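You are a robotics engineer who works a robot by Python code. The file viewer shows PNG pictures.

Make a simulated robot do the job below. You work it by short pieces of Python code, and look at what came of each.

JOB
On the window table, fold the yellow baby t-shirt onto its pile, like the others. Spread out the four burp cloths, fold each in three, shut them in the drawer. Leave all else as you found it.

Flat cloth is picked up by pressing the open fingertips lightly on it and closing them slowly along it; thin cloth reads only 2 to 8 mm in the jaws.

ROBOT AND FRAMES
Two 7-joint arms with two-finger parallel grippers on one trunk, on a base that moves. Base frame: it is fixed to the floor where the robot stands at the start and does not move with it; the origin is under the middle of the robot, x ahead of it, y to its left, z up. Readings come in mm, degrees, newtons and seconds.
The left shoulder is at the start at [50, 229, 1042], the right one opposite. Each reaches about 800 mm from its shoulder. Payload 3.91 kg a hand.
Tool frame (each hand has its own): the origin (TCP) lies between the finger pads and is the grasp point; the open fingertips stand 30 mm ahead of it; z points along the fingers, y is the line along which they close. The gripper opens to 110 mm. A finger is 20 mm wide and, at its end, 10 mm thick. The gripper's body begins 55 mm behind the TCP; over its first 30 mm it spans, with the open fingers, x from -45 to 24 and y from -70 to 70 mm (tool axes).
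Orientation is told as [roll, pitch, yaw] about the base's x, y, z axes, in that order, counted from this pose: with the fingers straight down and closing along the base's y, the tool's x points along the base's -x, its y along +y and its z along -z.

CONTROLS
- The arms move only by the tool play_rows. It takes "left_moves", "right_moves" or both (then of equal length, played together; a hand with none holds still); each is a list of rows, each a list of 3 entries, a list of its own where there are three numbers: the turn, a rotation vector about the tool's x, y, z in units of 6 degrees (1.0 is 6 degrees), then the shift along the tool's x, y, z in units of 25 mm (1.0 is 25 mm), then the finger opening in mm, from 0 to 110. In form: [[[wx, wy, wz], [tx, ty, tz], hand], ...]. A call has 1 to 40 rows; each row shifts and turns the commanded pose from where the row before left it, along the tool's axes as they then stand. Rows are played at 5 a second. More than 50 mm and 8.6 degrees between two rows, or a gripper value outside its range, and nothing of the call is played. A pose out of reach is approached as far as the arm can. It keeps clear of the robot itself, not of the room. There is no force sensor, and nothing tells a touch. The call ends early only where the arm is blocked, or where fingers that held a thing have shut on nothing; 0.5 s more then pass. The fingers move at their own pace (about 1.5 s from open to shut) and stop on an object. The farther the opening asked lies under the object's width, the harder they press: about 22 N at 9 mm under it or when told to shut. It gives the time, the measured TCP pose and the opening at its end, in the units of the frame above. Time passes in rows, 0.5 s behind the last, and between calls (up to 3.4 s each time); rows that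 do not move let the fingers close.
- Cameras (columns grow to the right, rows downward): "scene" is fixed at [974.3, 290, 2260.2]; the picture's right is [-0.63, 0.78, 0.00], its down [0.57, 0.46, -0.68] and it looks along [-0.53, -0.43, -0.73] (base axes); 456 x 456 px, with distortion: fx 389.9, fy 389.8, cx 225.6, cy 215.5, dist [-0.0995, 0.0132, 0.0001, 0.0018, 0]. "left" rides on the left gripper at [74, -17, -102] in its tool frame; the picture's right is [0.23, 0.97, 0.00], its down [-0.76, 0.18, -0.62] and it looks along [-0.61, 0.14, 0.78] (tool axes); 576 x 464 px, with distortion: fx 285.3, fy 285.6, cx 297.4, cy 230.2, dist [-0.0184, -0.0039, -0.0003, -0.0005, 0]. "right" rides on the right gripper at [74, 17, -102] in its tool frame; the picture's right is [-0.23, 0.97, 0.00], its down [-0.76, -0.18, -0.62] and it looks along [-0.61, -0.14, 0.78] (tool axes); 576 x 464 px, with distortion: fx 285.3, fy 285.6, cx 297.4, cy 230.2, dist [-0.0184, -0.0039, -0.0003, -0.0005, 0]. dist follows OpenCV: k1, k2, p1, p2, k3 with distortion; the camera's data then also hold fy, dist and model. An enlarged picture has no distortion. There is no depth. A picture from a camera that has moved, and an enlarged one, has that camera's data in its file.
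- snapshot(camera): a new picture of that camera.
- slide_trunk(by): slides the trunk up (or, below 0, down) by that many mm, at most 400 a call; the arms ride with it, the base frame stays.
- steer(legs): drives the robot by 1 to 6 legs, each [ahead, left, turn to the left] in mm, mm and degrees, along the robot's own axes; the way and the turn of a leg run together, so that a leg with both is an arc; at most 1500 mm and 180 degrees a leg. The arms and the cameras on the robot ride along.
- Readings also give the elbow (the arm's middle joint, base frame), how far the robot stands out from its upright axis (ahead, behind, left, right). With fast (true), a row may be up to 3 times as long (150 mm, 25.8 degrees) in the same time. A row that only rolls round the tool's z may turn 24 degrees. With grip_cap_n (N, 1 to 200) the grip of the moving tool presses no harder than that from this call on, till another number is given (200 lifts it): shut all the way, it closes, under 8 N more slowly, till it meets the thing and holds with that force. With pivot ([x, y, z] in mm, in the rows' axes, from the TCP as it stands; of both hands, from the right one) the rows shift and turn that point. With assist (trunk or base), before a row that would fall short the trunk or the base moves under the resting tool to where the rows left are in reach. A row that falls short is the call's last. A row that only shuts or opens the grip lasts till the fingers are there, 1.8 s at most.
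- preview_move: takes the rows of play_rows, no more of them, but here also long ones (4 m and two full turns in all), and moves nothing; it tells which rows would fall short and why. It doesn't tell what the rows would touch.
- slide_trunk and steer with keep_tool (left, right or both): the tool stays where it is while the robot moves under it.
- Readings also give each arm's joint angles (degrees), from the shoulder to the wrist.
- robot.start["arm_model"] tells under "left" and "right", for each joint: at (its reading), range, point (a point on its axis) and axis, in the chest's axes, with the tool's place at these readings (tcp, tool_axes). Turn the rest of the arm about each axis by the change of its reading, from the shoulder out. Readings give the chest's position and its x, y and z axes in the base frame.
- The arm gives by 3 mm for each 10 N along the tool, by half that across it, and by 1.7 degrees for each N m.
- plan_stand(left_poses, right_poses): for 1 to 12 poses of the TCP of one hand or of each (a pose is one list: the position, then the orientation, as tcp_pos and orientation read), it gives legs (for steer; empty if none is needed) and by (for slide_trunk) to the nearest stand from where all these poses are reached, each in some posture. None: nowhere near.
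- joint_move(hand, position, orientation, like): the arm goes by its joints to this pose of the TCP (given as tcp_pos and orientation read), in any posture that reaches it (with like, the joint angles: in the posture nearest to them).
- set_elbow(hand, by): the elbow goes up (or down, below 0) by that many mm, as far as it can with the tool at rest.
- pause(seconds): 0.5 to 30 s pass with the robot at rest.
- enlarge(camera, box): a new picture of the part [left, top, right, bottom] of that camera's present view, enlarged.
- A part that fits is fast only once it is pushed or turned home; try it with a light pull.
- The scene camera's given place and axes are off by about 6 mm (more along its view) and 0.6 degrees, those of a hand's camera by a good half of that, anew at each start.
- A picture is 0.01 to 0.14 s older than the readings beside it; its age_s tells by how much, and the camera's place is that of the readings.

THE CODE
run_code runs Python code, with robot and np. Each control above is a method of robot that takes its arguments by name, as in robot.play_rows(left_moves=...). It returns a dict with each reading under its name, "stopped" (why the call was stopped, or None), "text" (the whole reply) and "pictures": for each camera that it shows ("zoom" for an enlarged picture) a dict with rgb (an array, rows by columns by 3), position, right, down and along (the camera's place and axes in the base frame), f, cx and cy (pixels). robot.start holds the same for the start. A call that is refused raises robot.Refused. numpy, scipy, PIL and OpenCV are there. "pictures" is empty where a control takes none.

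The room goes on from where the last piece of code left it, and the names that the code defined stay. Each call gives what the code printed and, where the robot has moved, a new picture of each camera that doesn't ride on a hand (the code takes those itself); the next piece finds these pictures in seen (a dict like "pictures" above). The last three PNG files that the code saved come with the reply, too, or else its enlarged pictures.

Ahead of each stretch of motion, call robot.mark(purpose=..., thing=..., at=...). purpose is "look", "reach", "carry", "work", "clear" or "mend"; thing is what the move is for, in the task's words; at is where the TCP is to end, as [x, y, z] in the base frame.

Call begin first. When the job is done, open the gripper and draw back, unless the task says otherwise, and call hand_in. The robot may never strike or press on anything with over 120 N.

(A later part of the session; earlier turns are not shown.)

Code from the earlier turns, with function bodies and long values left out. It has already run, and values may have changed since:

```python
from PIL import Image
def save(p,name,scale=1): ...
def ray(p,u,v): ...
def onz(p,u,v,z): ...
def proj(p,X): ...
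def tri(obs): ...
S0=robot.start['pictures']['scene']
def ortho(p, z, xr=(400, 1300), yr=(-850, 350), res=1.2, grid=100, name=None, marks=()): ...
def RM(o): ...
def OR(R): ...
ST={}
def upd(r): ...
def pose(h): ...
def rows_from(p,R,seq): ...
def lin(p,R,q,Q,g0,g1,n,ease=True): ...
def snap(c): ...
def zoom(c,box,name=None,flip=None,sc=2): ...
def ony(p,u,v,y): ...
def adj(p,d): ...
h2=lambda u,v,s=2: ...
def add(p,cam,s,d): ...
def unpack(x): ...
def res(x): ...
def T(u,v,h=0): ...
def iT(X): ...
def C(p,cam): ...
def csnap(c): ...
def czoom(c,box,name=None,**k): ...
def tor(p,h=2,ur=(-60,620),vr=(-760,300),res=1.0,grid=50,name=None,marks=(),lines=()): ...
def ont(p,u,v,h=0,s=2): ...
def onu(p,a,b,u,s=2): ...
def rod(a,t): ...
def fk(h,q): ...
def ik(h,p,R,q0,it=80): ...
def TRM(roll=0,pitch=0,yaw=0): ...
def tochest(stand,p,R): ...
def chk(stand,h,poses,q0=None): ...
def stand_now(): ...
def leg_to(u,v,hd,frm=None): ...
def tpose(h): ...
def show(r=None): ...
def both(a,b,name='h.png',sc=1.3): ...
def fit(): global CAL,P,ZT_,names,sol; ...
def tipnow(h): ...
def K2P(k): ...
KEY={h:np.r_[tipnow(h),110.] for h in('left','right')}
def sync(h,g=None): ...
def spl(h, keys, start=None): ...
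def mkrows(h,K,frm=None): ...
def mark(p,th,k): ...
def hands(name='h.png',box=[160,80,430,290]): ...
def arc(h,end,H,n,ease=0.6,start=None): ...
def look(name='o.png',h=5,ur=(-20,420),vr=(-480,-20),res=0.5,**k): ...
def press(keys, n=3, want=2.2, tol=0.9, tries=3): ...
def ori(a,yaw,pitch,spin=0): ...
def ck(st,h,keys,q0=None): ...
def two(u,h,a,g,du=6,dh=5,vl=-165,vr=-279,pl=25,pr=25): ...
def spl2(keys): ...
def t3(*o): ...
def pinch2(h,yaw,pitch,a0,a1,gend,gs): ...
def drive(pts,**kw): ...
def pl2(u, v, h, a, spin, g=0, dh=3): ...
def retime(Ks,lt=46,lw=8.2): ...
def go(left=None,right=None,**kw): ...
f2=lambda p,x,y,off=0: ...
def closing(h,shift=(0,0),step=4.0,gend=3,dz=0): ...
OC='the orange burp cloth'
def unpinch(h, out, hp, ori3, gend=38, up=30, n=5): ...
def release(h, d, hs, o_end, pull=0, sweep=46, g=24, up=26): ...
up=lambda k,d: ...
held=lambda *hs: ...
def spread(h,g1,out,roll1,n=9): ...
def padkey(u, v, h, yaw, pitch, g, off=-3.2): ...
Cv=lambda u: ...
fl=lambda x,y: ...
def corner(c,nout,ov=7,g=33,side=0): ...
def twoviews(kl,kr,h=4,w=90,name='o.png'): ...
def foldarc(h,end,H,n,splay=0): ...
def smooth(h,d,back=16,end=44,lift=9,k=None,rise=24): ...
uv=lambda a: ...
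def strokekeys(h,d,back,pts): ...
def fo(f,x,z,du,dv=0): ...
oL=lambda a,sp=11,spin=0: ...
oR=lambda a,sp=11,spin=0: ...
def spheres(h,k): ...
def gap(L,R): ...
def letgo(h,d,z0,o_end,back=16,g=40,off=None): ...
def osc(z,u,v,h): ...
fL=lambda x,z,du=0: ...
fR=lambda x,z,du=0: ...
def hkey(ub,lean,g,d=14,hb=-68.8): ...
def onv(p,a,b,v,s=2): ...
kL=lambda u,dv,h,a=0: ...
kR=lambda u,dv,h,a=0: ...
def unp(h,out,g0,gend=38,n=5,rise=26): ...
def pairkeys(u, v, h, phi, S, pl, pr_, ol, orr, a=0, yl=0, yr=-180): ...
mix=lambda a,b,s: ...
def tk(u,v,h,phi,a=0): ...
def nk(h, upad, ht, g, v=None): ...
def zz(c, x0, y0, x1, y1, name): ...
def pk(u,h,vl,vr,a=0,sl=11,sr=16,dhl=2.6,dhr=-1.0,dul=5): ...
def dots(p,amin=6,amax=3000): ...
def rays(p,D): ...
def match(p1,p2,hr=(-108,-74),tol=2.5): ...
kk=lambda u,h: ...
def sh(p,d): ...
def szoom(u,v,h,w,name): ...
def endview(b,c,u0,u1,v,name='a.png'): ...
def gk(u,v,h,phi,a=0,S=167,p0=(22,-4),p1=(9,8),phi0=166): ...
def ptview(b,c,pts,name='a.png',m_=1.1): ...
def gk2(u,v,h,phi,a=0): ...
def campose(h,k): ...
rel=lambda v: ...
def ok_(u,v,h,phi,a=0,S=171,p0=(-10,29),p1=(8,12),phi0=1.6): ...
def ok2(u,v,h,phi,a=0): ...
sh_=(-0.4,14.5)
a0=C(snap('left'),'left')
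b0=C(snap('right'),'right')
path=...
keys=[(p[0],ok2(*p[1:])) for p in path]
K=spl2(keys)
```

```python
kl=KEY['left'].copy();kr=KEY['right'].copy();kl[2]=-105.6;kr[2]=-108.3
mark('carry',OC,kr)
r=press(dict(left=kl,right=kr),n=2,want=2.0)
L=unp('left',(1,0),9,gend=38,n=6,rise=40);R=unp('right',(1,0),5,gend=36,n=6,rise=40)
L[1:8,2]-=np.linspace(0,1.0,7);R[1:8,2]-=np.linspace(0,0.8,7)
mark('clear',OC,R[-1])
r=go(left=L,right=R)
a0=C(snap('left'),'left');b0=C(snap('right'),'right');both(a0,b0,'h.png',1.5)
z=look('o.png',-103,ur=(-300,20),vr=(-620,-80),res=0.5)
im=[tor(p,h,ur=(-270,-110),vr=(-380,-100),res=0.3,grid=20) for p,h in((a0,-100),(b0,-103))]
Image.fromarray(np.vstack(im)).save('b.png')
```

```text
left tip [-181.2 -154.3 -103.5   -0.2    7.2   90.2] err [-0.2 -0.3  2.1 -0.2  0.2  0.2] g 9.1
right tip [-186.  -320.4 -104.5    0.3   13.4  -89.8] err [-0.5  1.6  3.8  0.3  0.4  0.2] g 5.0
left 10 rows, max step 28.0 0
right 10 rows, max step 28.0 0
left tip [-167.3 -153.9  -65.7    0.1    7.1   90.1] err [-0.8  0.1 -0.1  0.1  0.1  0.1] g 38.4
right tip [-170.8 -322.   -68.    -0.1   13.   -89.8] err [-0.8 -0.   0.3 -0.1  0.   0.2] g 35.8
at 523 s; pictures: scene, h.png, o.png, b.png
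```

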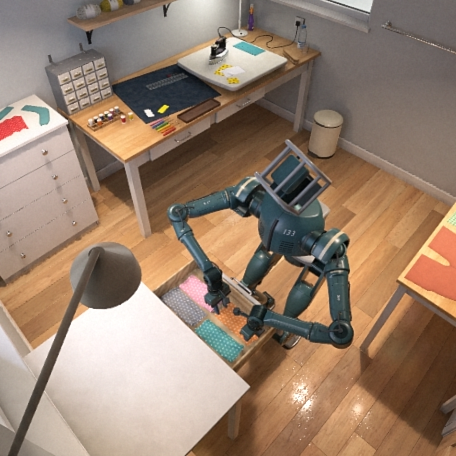

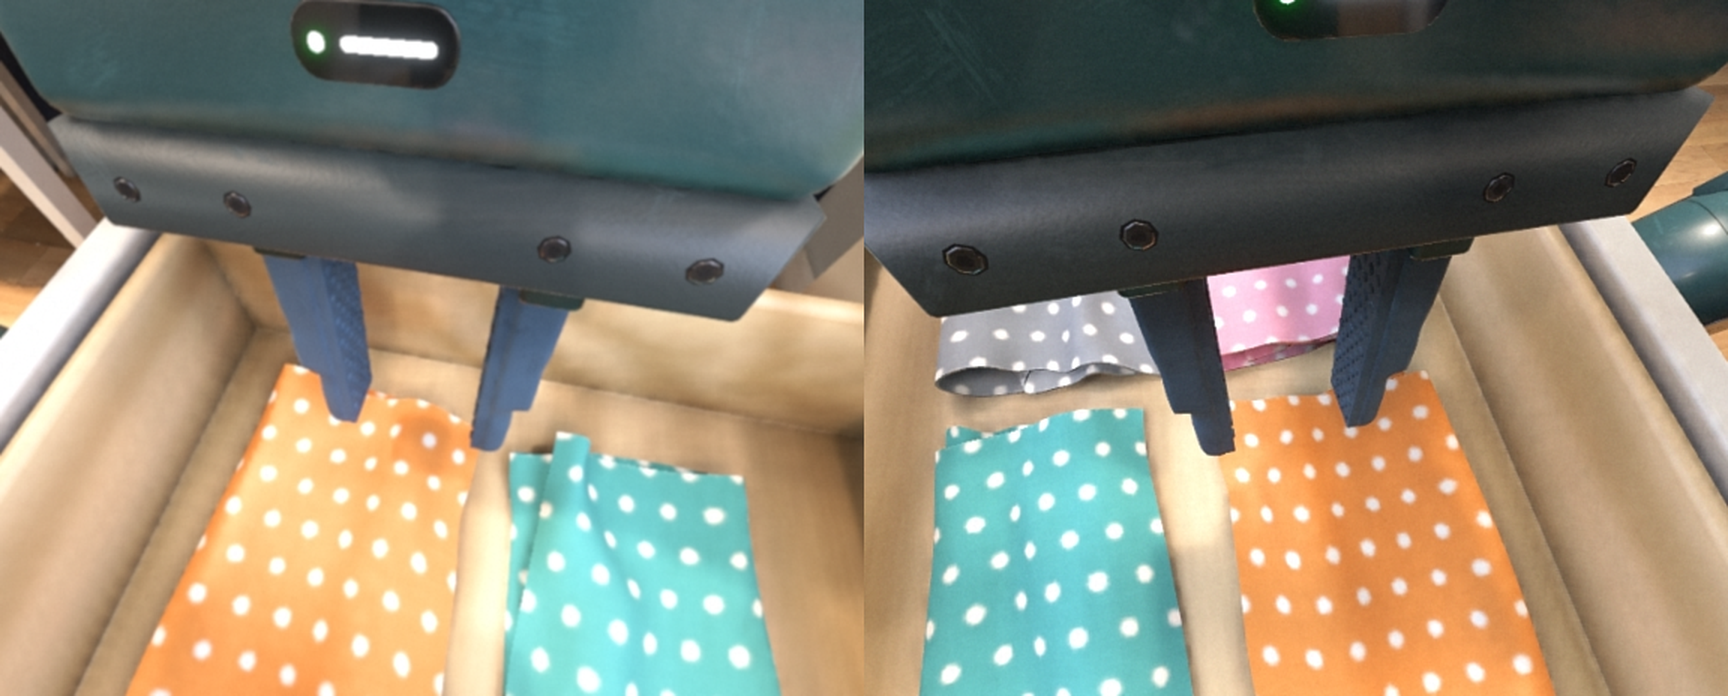

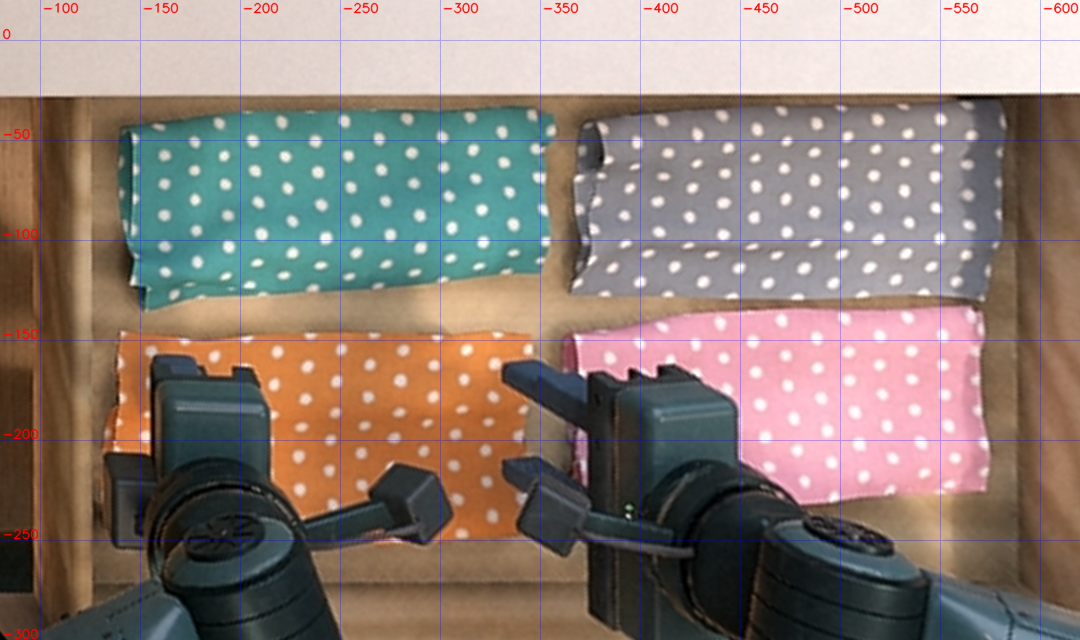

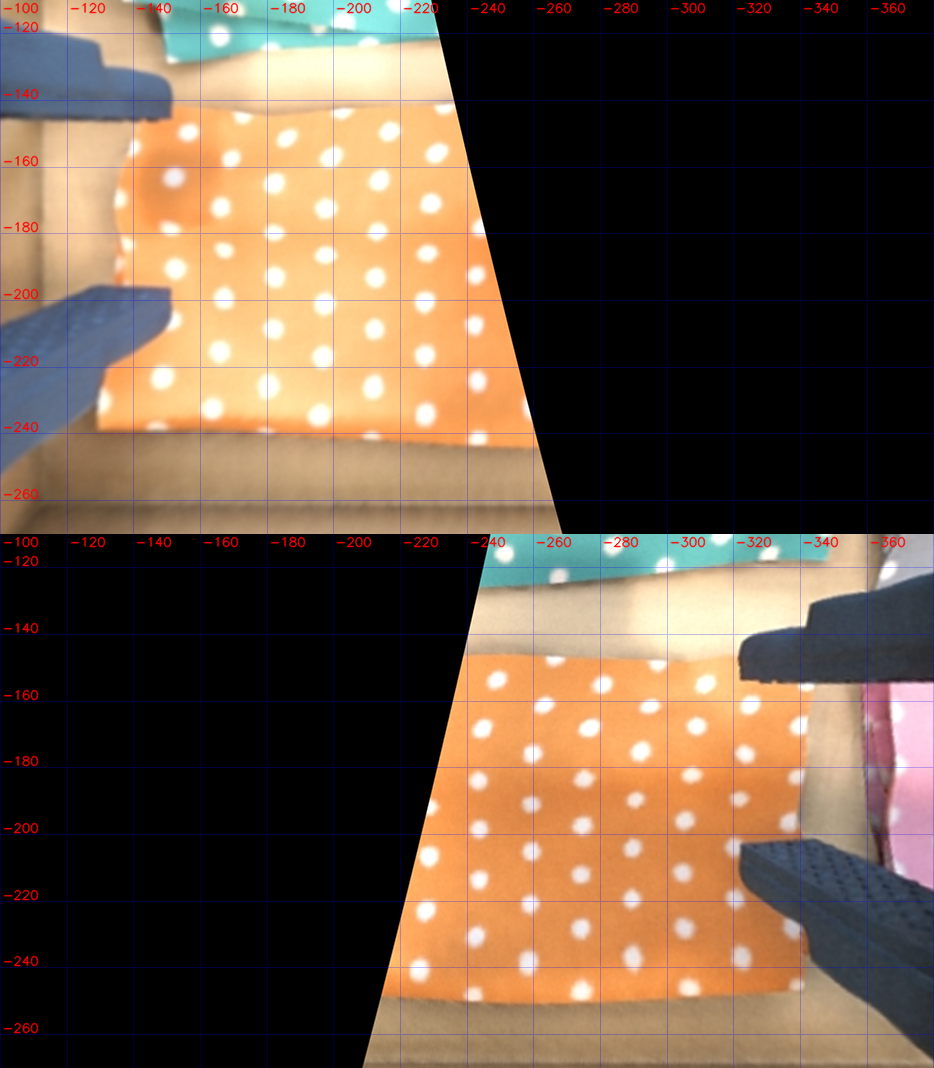

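```python
z1=ptview(b0,'right',[(-25,-365,-110),(-130,-365,-110),(-25,-365,-85),(-130,-365,-85)],'a.png')
z2=szoom(-195,-135,-100,18,'b.png')
z3=szoom(-80,-370,-100,16,'c.png')
```

```text
at 523 s; pictures: a.png, b.png, c.png
```

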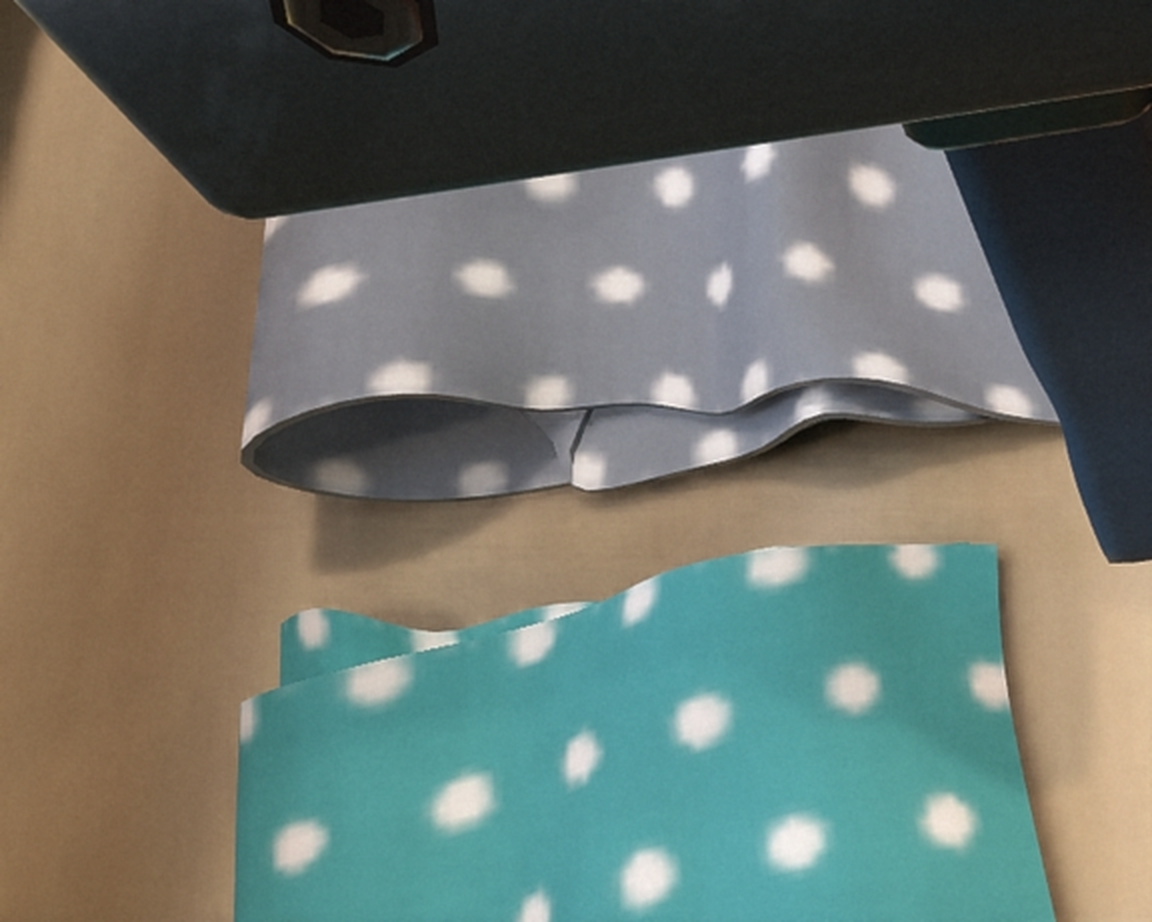

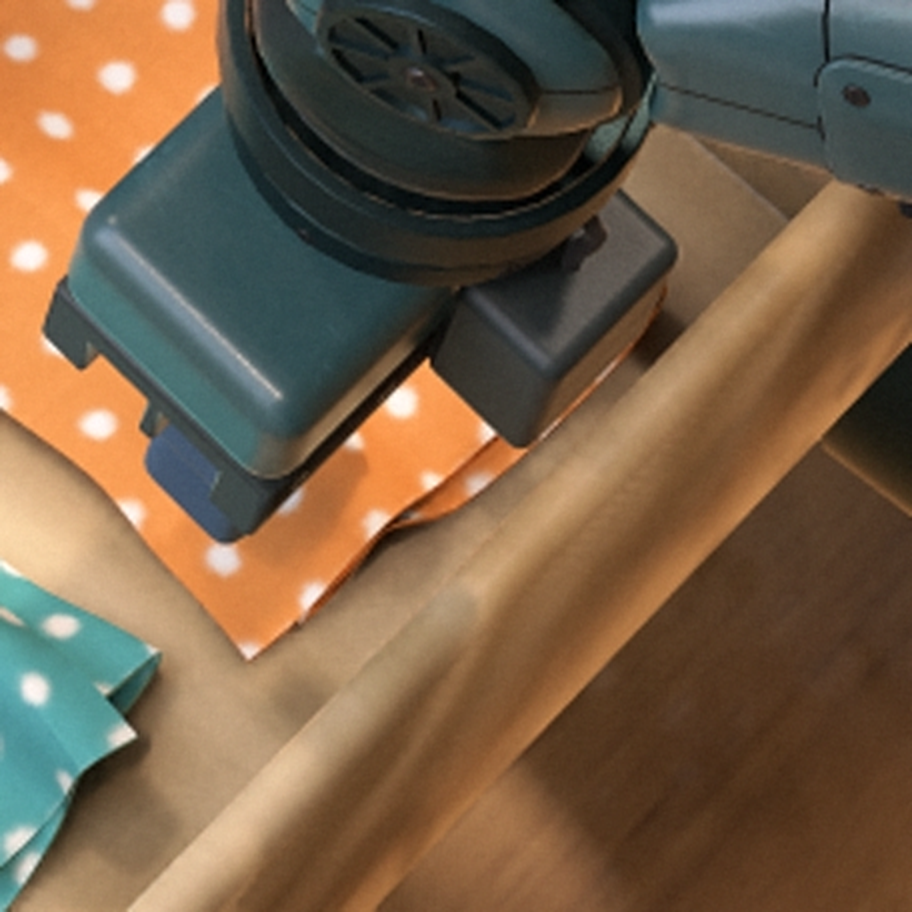

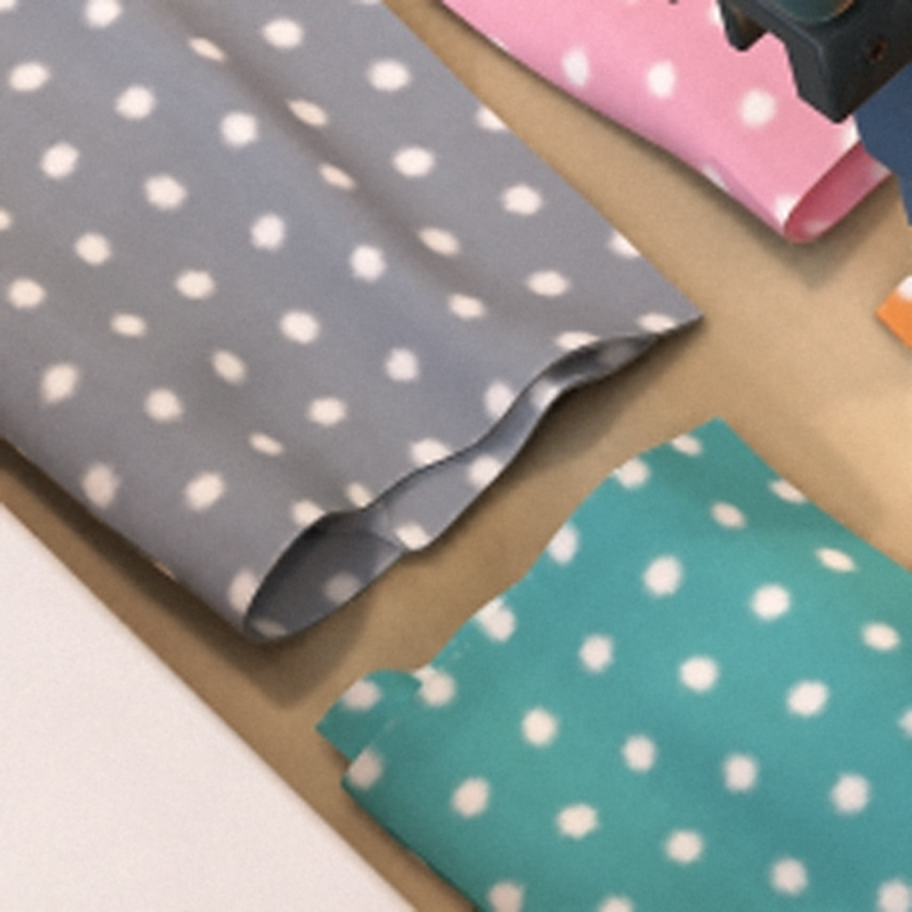

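```python
kp=lambda u,h,a,g=0:[u,-349,h,*oR(a,4),g]
R=spl('right',[(3,[-200,-328,-8,*oR(3,11),26]),(4,kp(-310,-4,10,0)),(3,kp(-326,-50,7))])
L=spl('left',[(3,[-178,-140,-5,0,7,88,46]),(7,[-235,10,70,0,8,70,70])])
print(gap(L,R));print(R[:,:3].round())
ck(stand_now(),'right',[kp(-310,-4,10),kp(-326,-50,7),kp(-200,-53,-12),kp(-40,-54,-30),kp(3,-54,-30)]);ck(stand_now(),'left',[L[-1]])
mark('reach','drawer',R[-1])
r=go(left=L,right=R)
b0=C(snap('right'),'right');Image.fromarray(b0['rgb'][::-1,::-1]).resize((1152,928),Image.LANCZOS).save('a.png')
z=look('o.png',-103,ur=(-340,20),vr=(-620,-80),res=0.5)
```

```text
[  0   5  12  29  60  96 130 161 190 204]
[[-175. -323.  -53.]
 [-186. -325.  -25.]
 [-200. -328.   -8.]
 [-224. -333.   -6.]
 [-258. -340.   -5.]
 [-291. -346.   -4.]
 [-310. -349.   -4.]
 [-318. -349.  -16.]
 [-324. -349.  -38.]
 [-326. -349.  -50.]]
   right [-310. -349.   -4.  -10.    4.  -91.] err 0 [  95   30 -105  131  -86   72    8] wrist [294. -78. -48.] elb [ 327. -369.   17.]
   right [-326. -349.  -50.   -7.    4.  -90.] err 0 [  90   28 -111  133  -99   69   15] wrist [266. -78. -92.] elb [ 332. -359.   -8.]
   right [-200. -349.  -53.   12.    4.  -89.] err 0 [  93   28 -113  123 -114   68   11] wrist [320. -78. -98.] elb [ 332. -359.    7.]
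   right [ -40. -349.  -54.   30.    3.  -88.] err 0 [  92   24 -115  102 -127   59    3] wrist [ 416.  -78. -124.] elb [ 340. -341.   -1.]
   right [   3. -349.  -54.   30.    3.  -88.] err 0 [  91   22 -114   92 -122   55   -5] wrist [ 459.  -78. -124.] elb [ 344. -328.   -3.]
   left [-235.   10.   70.    0.    8.   70.] err 0 [ 92  80 -86 127 -79  91 -63] wrist [341. 325.  28.] elb [123. 531.   4.]
left 10 rows, max step 34.4 3.6
right 10 rows, max step 33.5 3.3
left tip [-235.7   10.2   69.6    0.1    8.    70.4] err [-0.7  0.2 -0.4  0.1  0.   0.4] g 69.6
right tip [-326.1 -348.6  -49.8   -7.     4.1  -90.5] err [-0.1  0.4  0.2  0.   0.1 -0.1] g 0.0
at 526 s; pictures: scene, a.png, o.png
```

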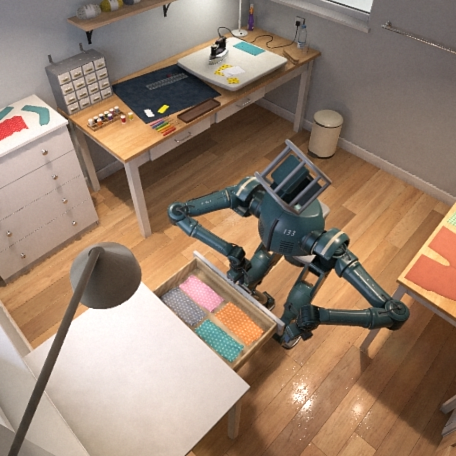

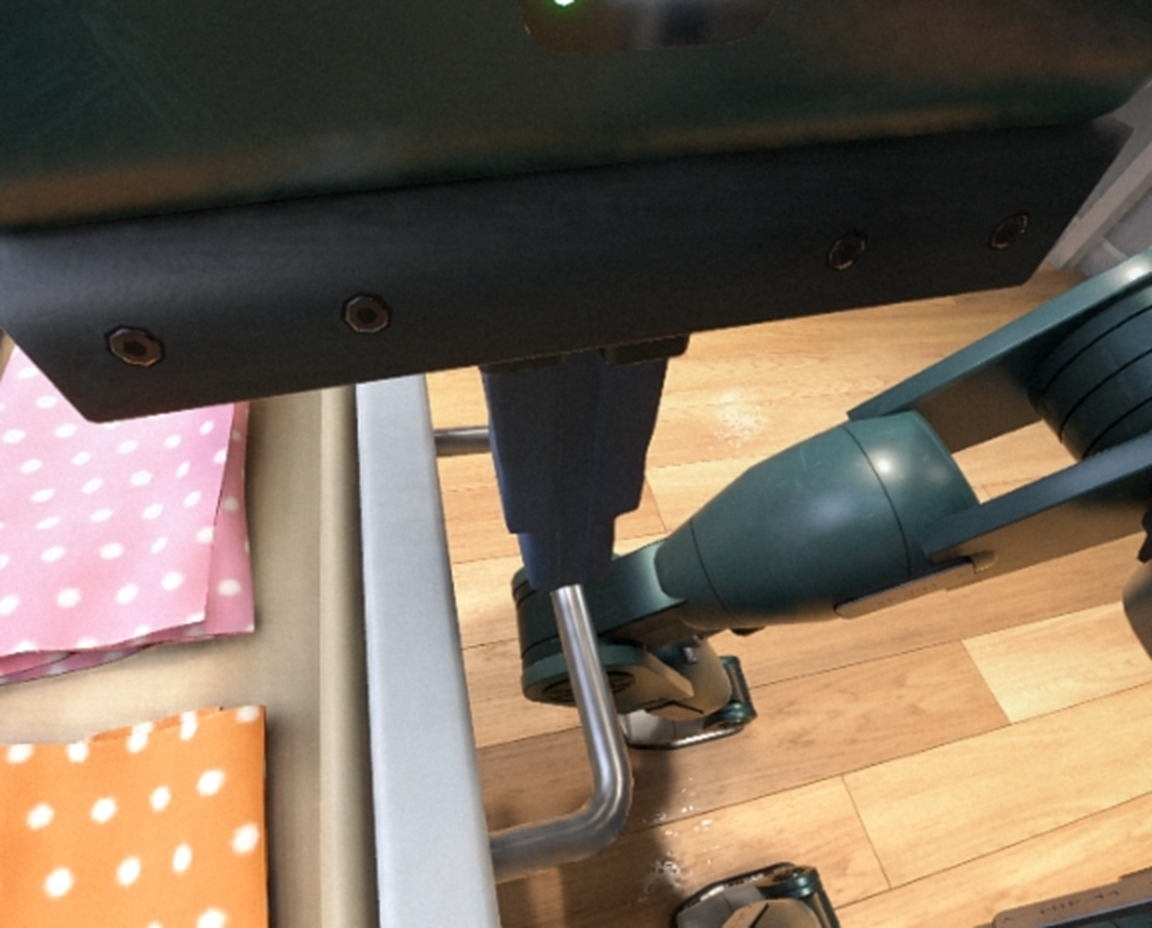

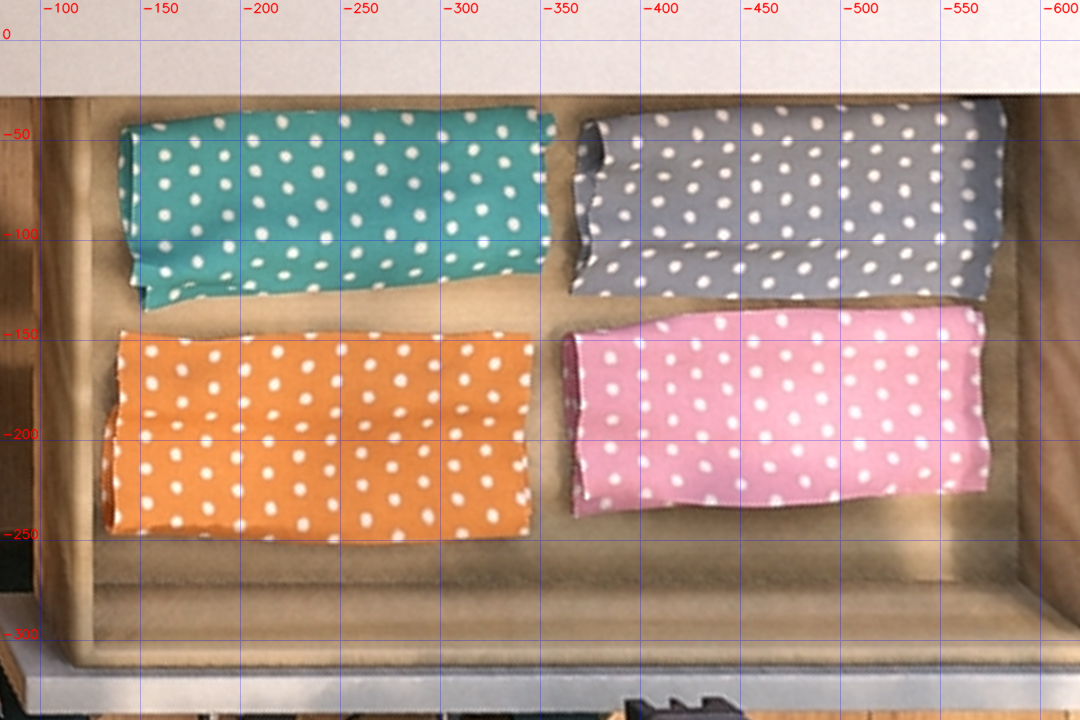

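```python
R=spl('right',[(3,kp(-308,-51,4)),(8,kp(-170,-52,-14)),(9,kp(-24,-53,-30))])
mark('work','drawer',kp(0,-53,-30))
r=go(right=R)
b0=C(snap('right'),'right');Image.fromarray(b0['rgb'][::-1,::-1]).resize((1152,928),Image.LANCZOS).save('a.png')
tor(b0,-27,ur=(-100,40),vr=(-480,-240),res=0.3,grid=10,name='o.png');
```

```text
right 20 rows, max step 20.3 2.6
right tip [ -31.1 -348.1  -57.3   28.6    3.6  -87.9] err [-7.1  0.9 -4.3 -1.5  0.1  0.1] g 0.0
at 530 s; pictures: scene, a.png, o.png
```

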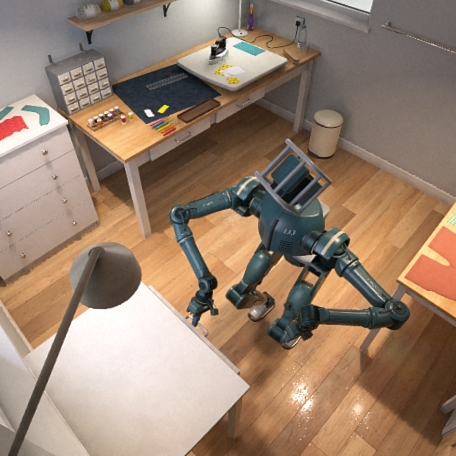

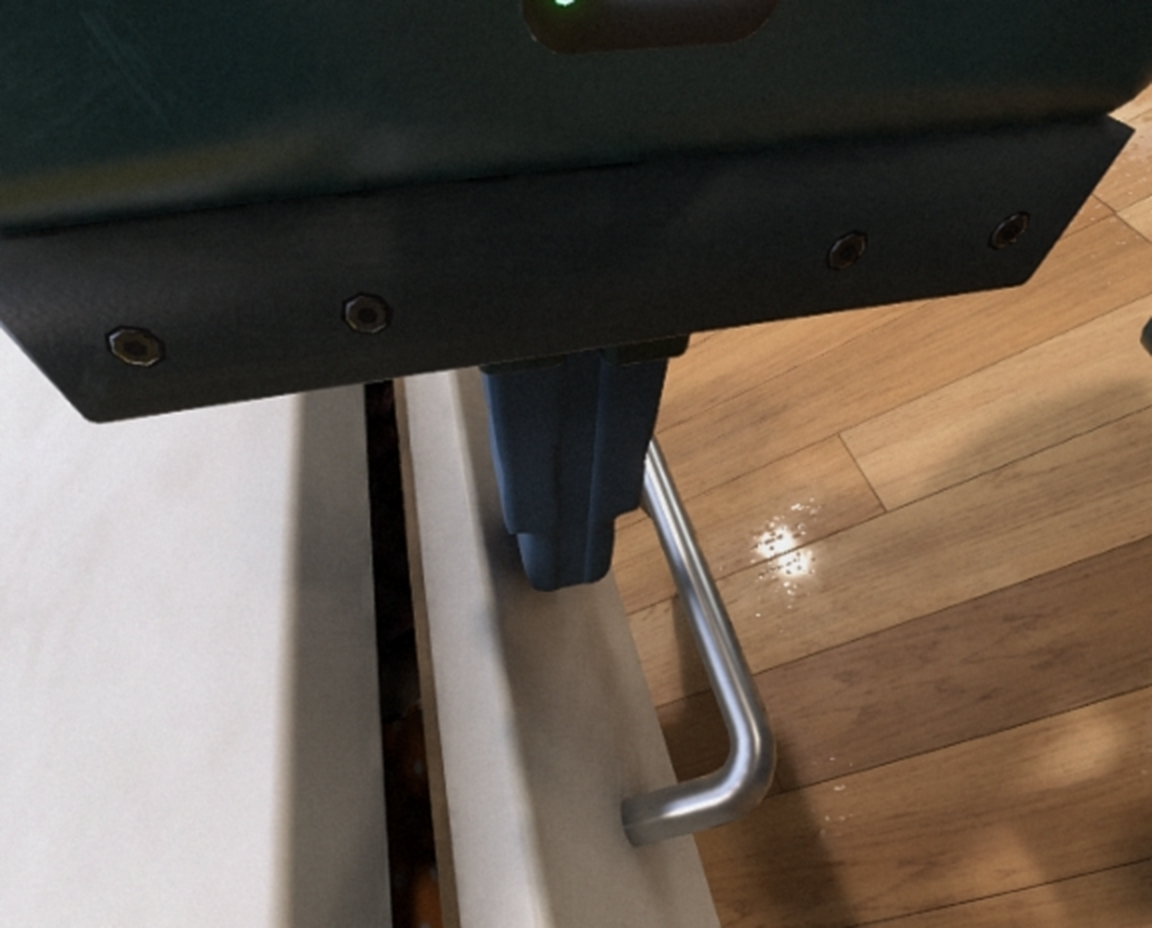

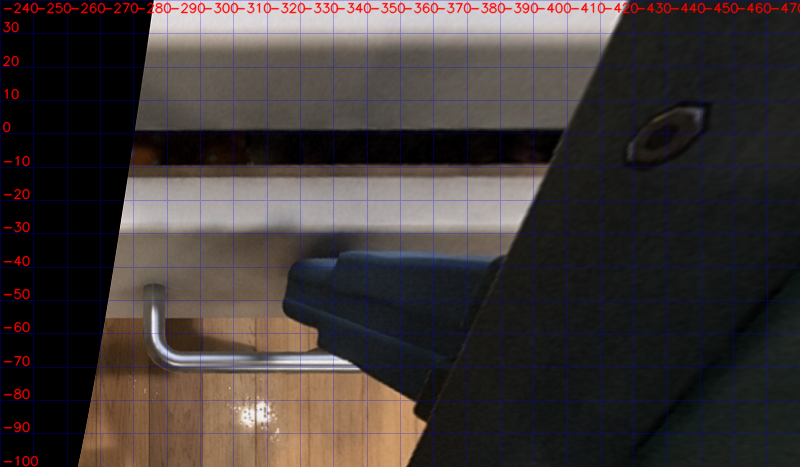

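```python
r=go(right=spl('right',[(5,kp(4,-52,-30))]))
e=tipnow('right')[0]-KEY['right'][0]
for i in range(3):
    if e<-9.0: break
    k=KEY['right'].copy();k[0]+=3.5
    r=go(right=[k]);e=tipnow('right')[0]-KEY['right'][0]
b0=C(snap('right'),'right');Image.fromarray(b0['rgb'][::-1,::-1]).resize((1152,928),Image.LANCZOS).save('a.png')
```

```text
right 5 rows, max step 6.9 0
right tip [  -3.2 -348.2  -57.5   28.5    3.6  -87.9] err [-7.2  0.8 -5.5 -1.6  0.1  0.1] g 0.0
right 1 rows, max step 3.5 0
right tip [   0.5 -348.3  -57.3   28.4    3.6  -88. ] err [-7.   0.7 -5.3 -1.7  0.1 -0. ] g 0.0
right 1 rows, max step 3.5 0
right tip [   2.4 -348.4  -57.3   28.3    3.6  -88. ] err [-8.6  0.6 -5.3 -1.8  0.1 -0. ] g 0.0
right 1 rows, max step 3.5 0
right tip [   2.4 -348.4  -57.2   28.     3.6  -88. ] err [-12.1   0.6  -5.2  -2.1   0.1  -0. ] g 0.0
at 533 s; pictures: scene, a.png
```

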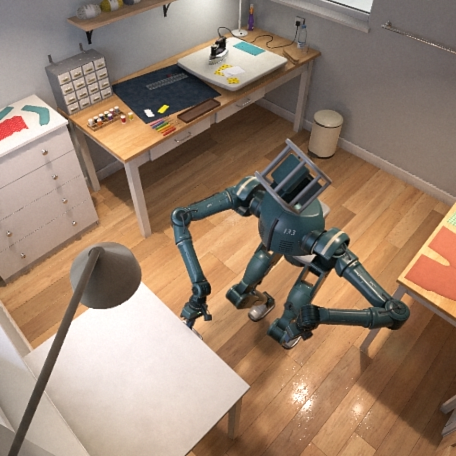

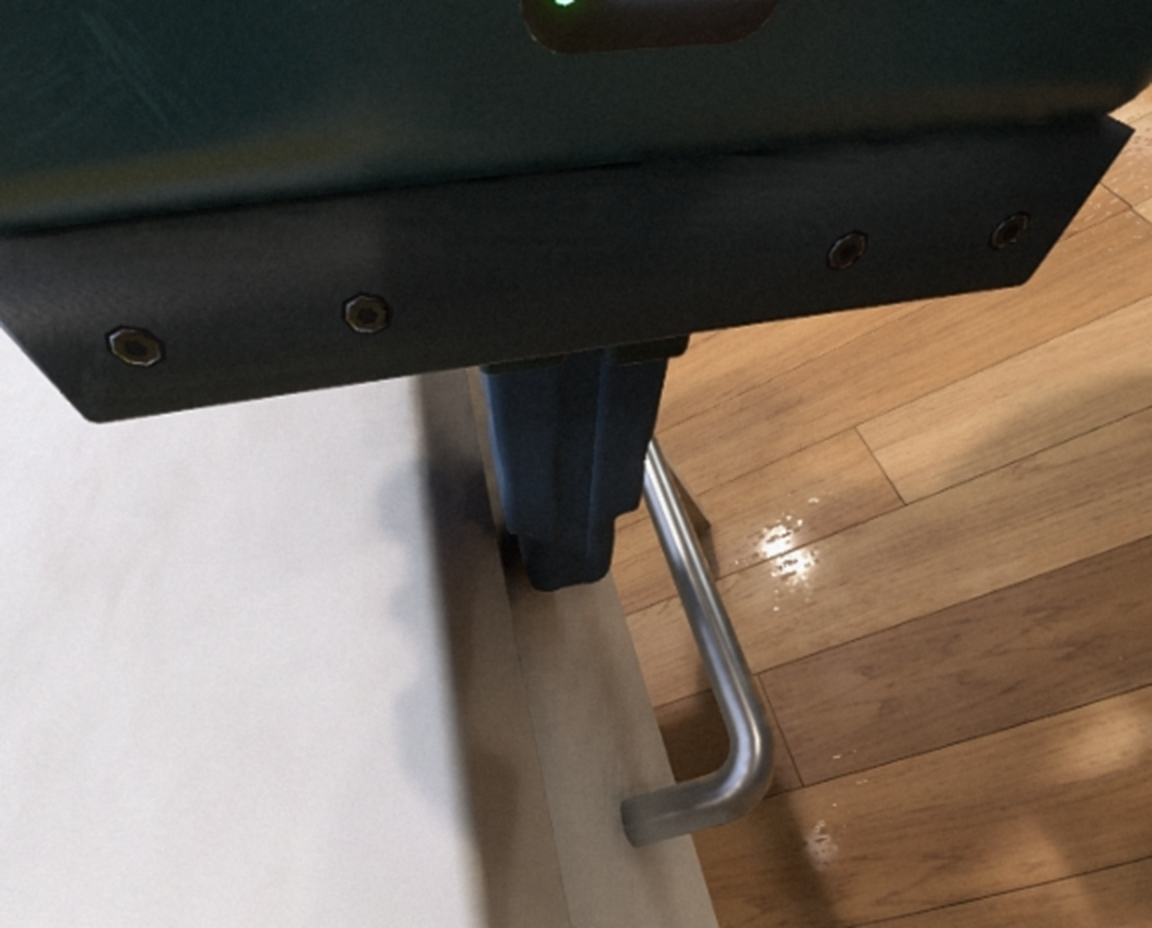

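```python
R=spl('right',[(3,[-36,-352,-42,*oR(-29,4),0]),(7,[-180,-440,55,*ori(-16,-70,4),70])])
mark('clear','drawer',R[-1])
r=go(right=R)
b0=C(snap('right'),'right');Image.fromarray(b0['rgb'][::-1,::-1]).resize((1152,928),Image.LANCZOS).save('a.png')
s1=snap('scene');s0=robot.start['pictures']['scene']
Image.fromarray(np.hstack([s0['rgb'],s1['rgb']])).resize((1824,912),Image.LANCZOS).save('b.png')
z1=szoom(-15,-350,-40,30,'c.png')
```

```text
right 10 rows, max step 36.7 5.0
right tip [-180.2 -439.8   55.    15.2   -1.6  -69.5] err [-0.2  0.2 -0.   0.2 -0.1  0.1] g 70.3
at 535 s; pictures: scene, a.png, b.png, c.png
```

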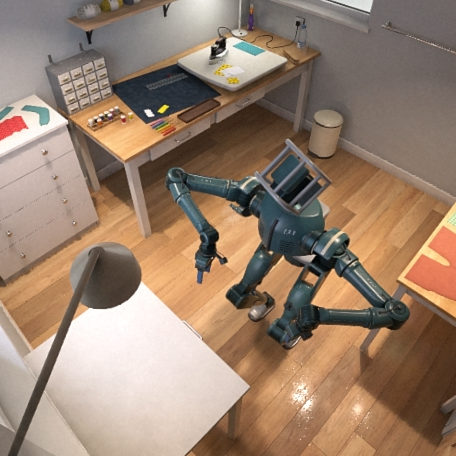

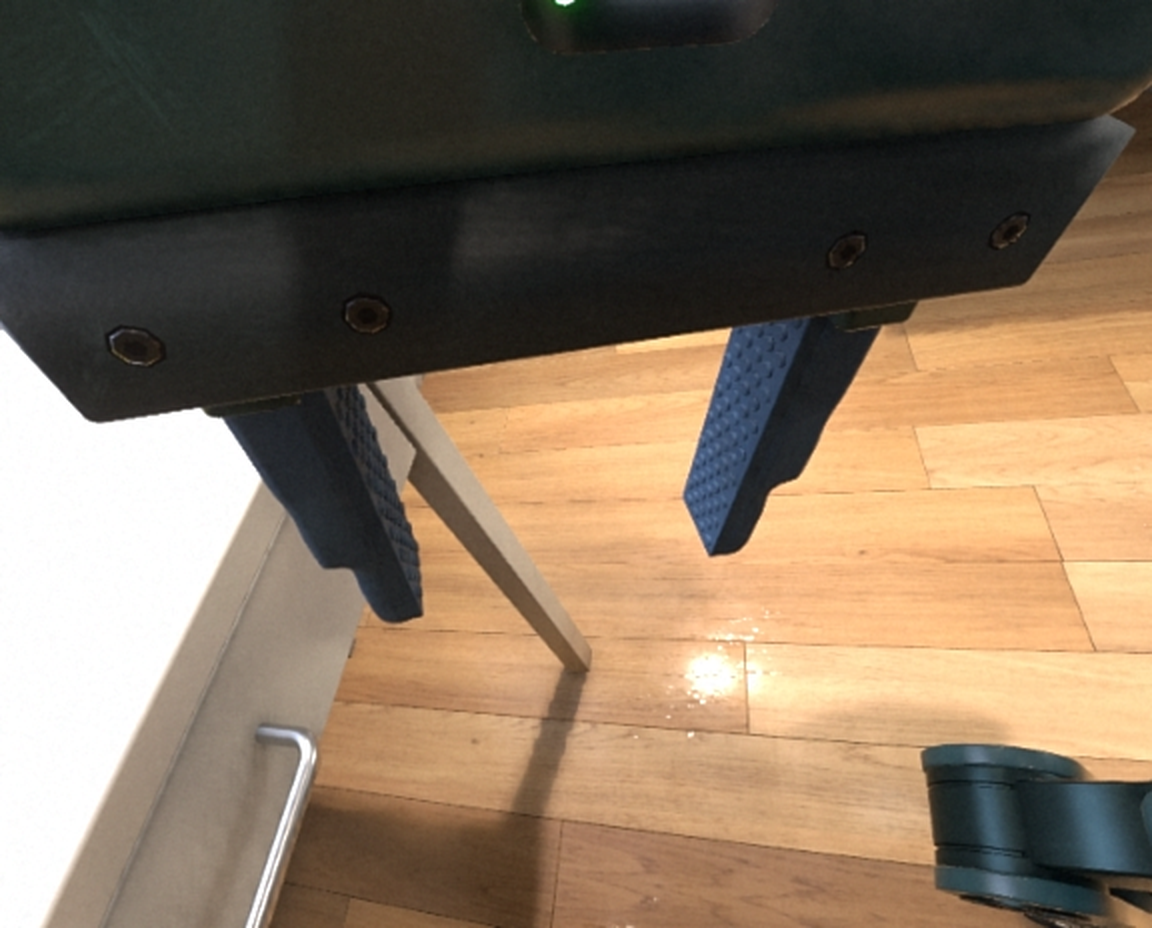

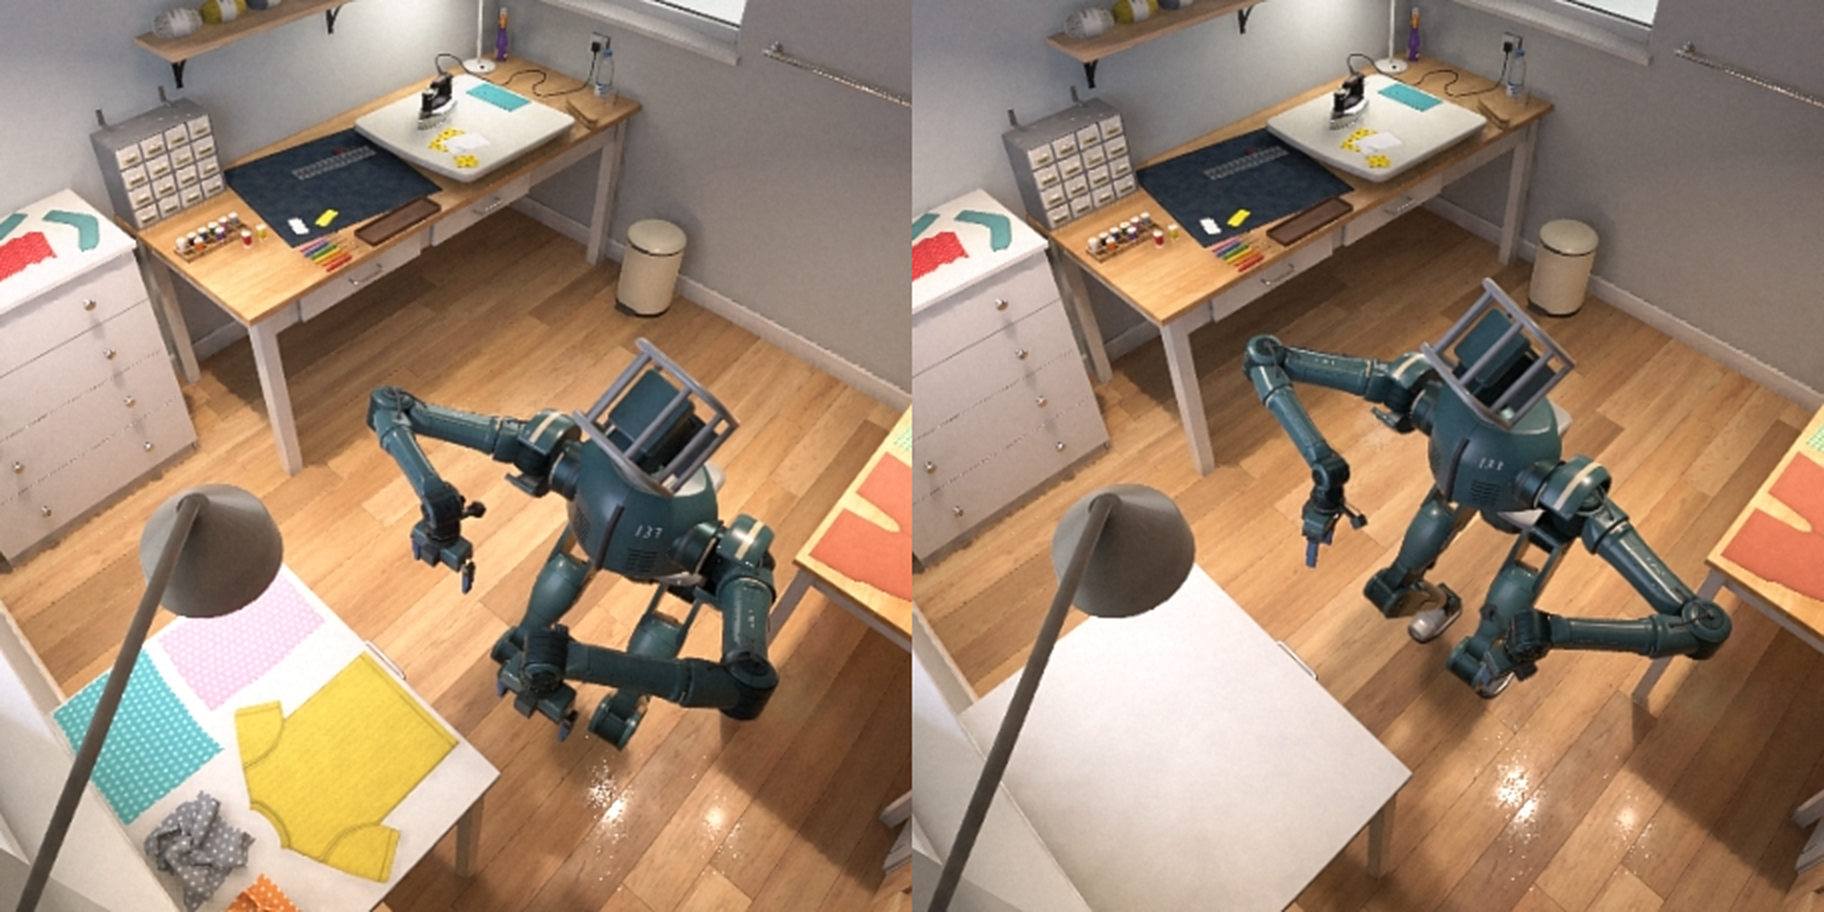

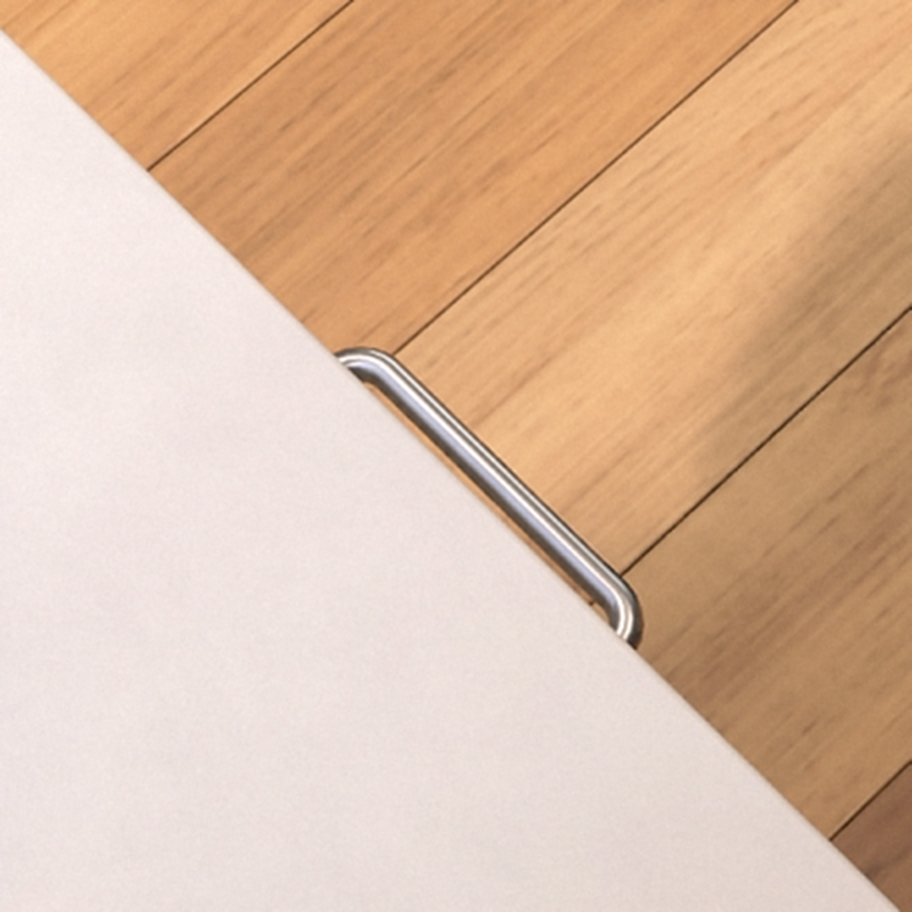

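```python
x,y=np.ravel(proj(C(S0,'scene'),np.array([T(-30,-349,-71)]))).astype(int)
cr=lambda p:np.array(Image.fromarray(p['rgb'][y-20:y+20,x-20:x+20]).resize((480,480),Image.BICUBIC))
Image.fromarray(np.hstack([cr(s0),cr(s1)])).save('b.png')
a0=snap('left');Image.fromarray(a0['rgb'][::-1,::-1]).resize((1152,928),Image.LANCZOS).save('a.png')
print(ST['left_grip_width'],ST['right_grip_width'])
```

```text
69.6 70.3
at 535 s; pictures: b.png, a.png
```

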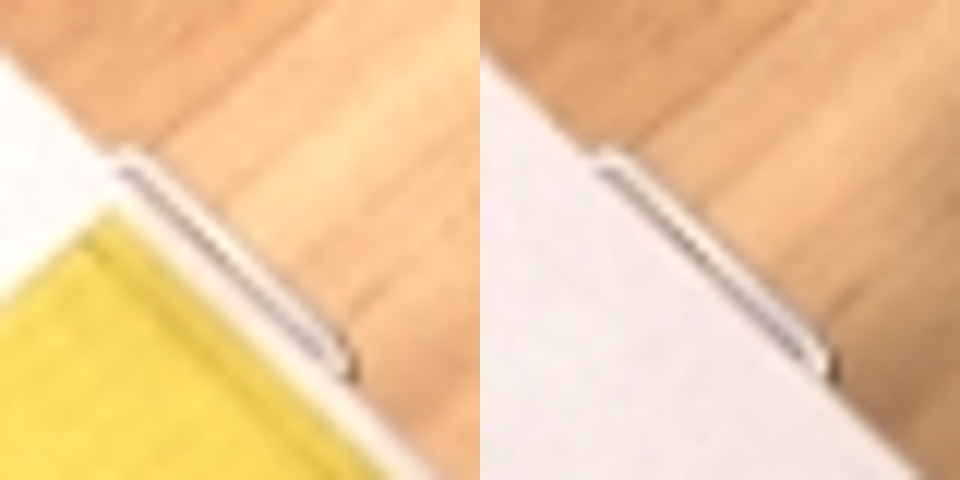

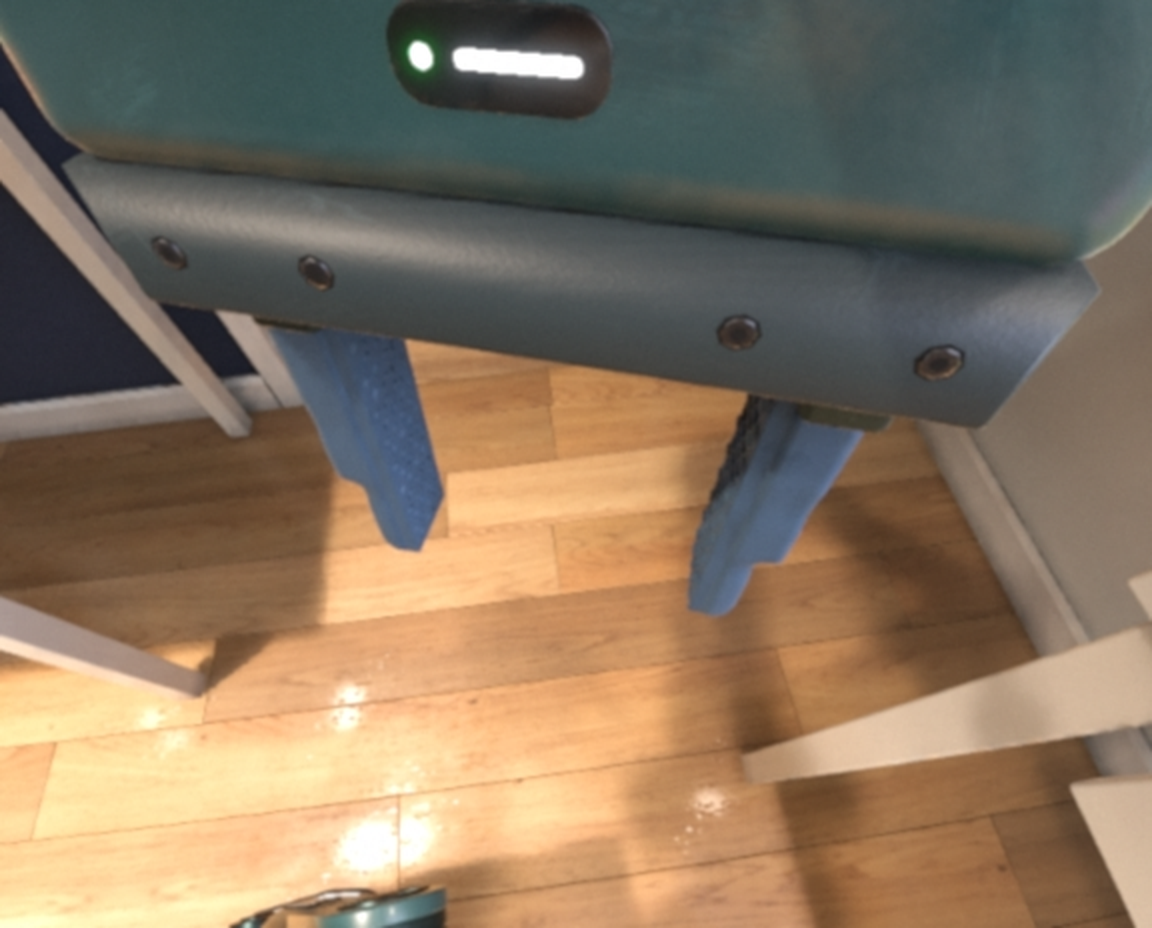

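Request:
hand_in()

```text
Handed in.
```

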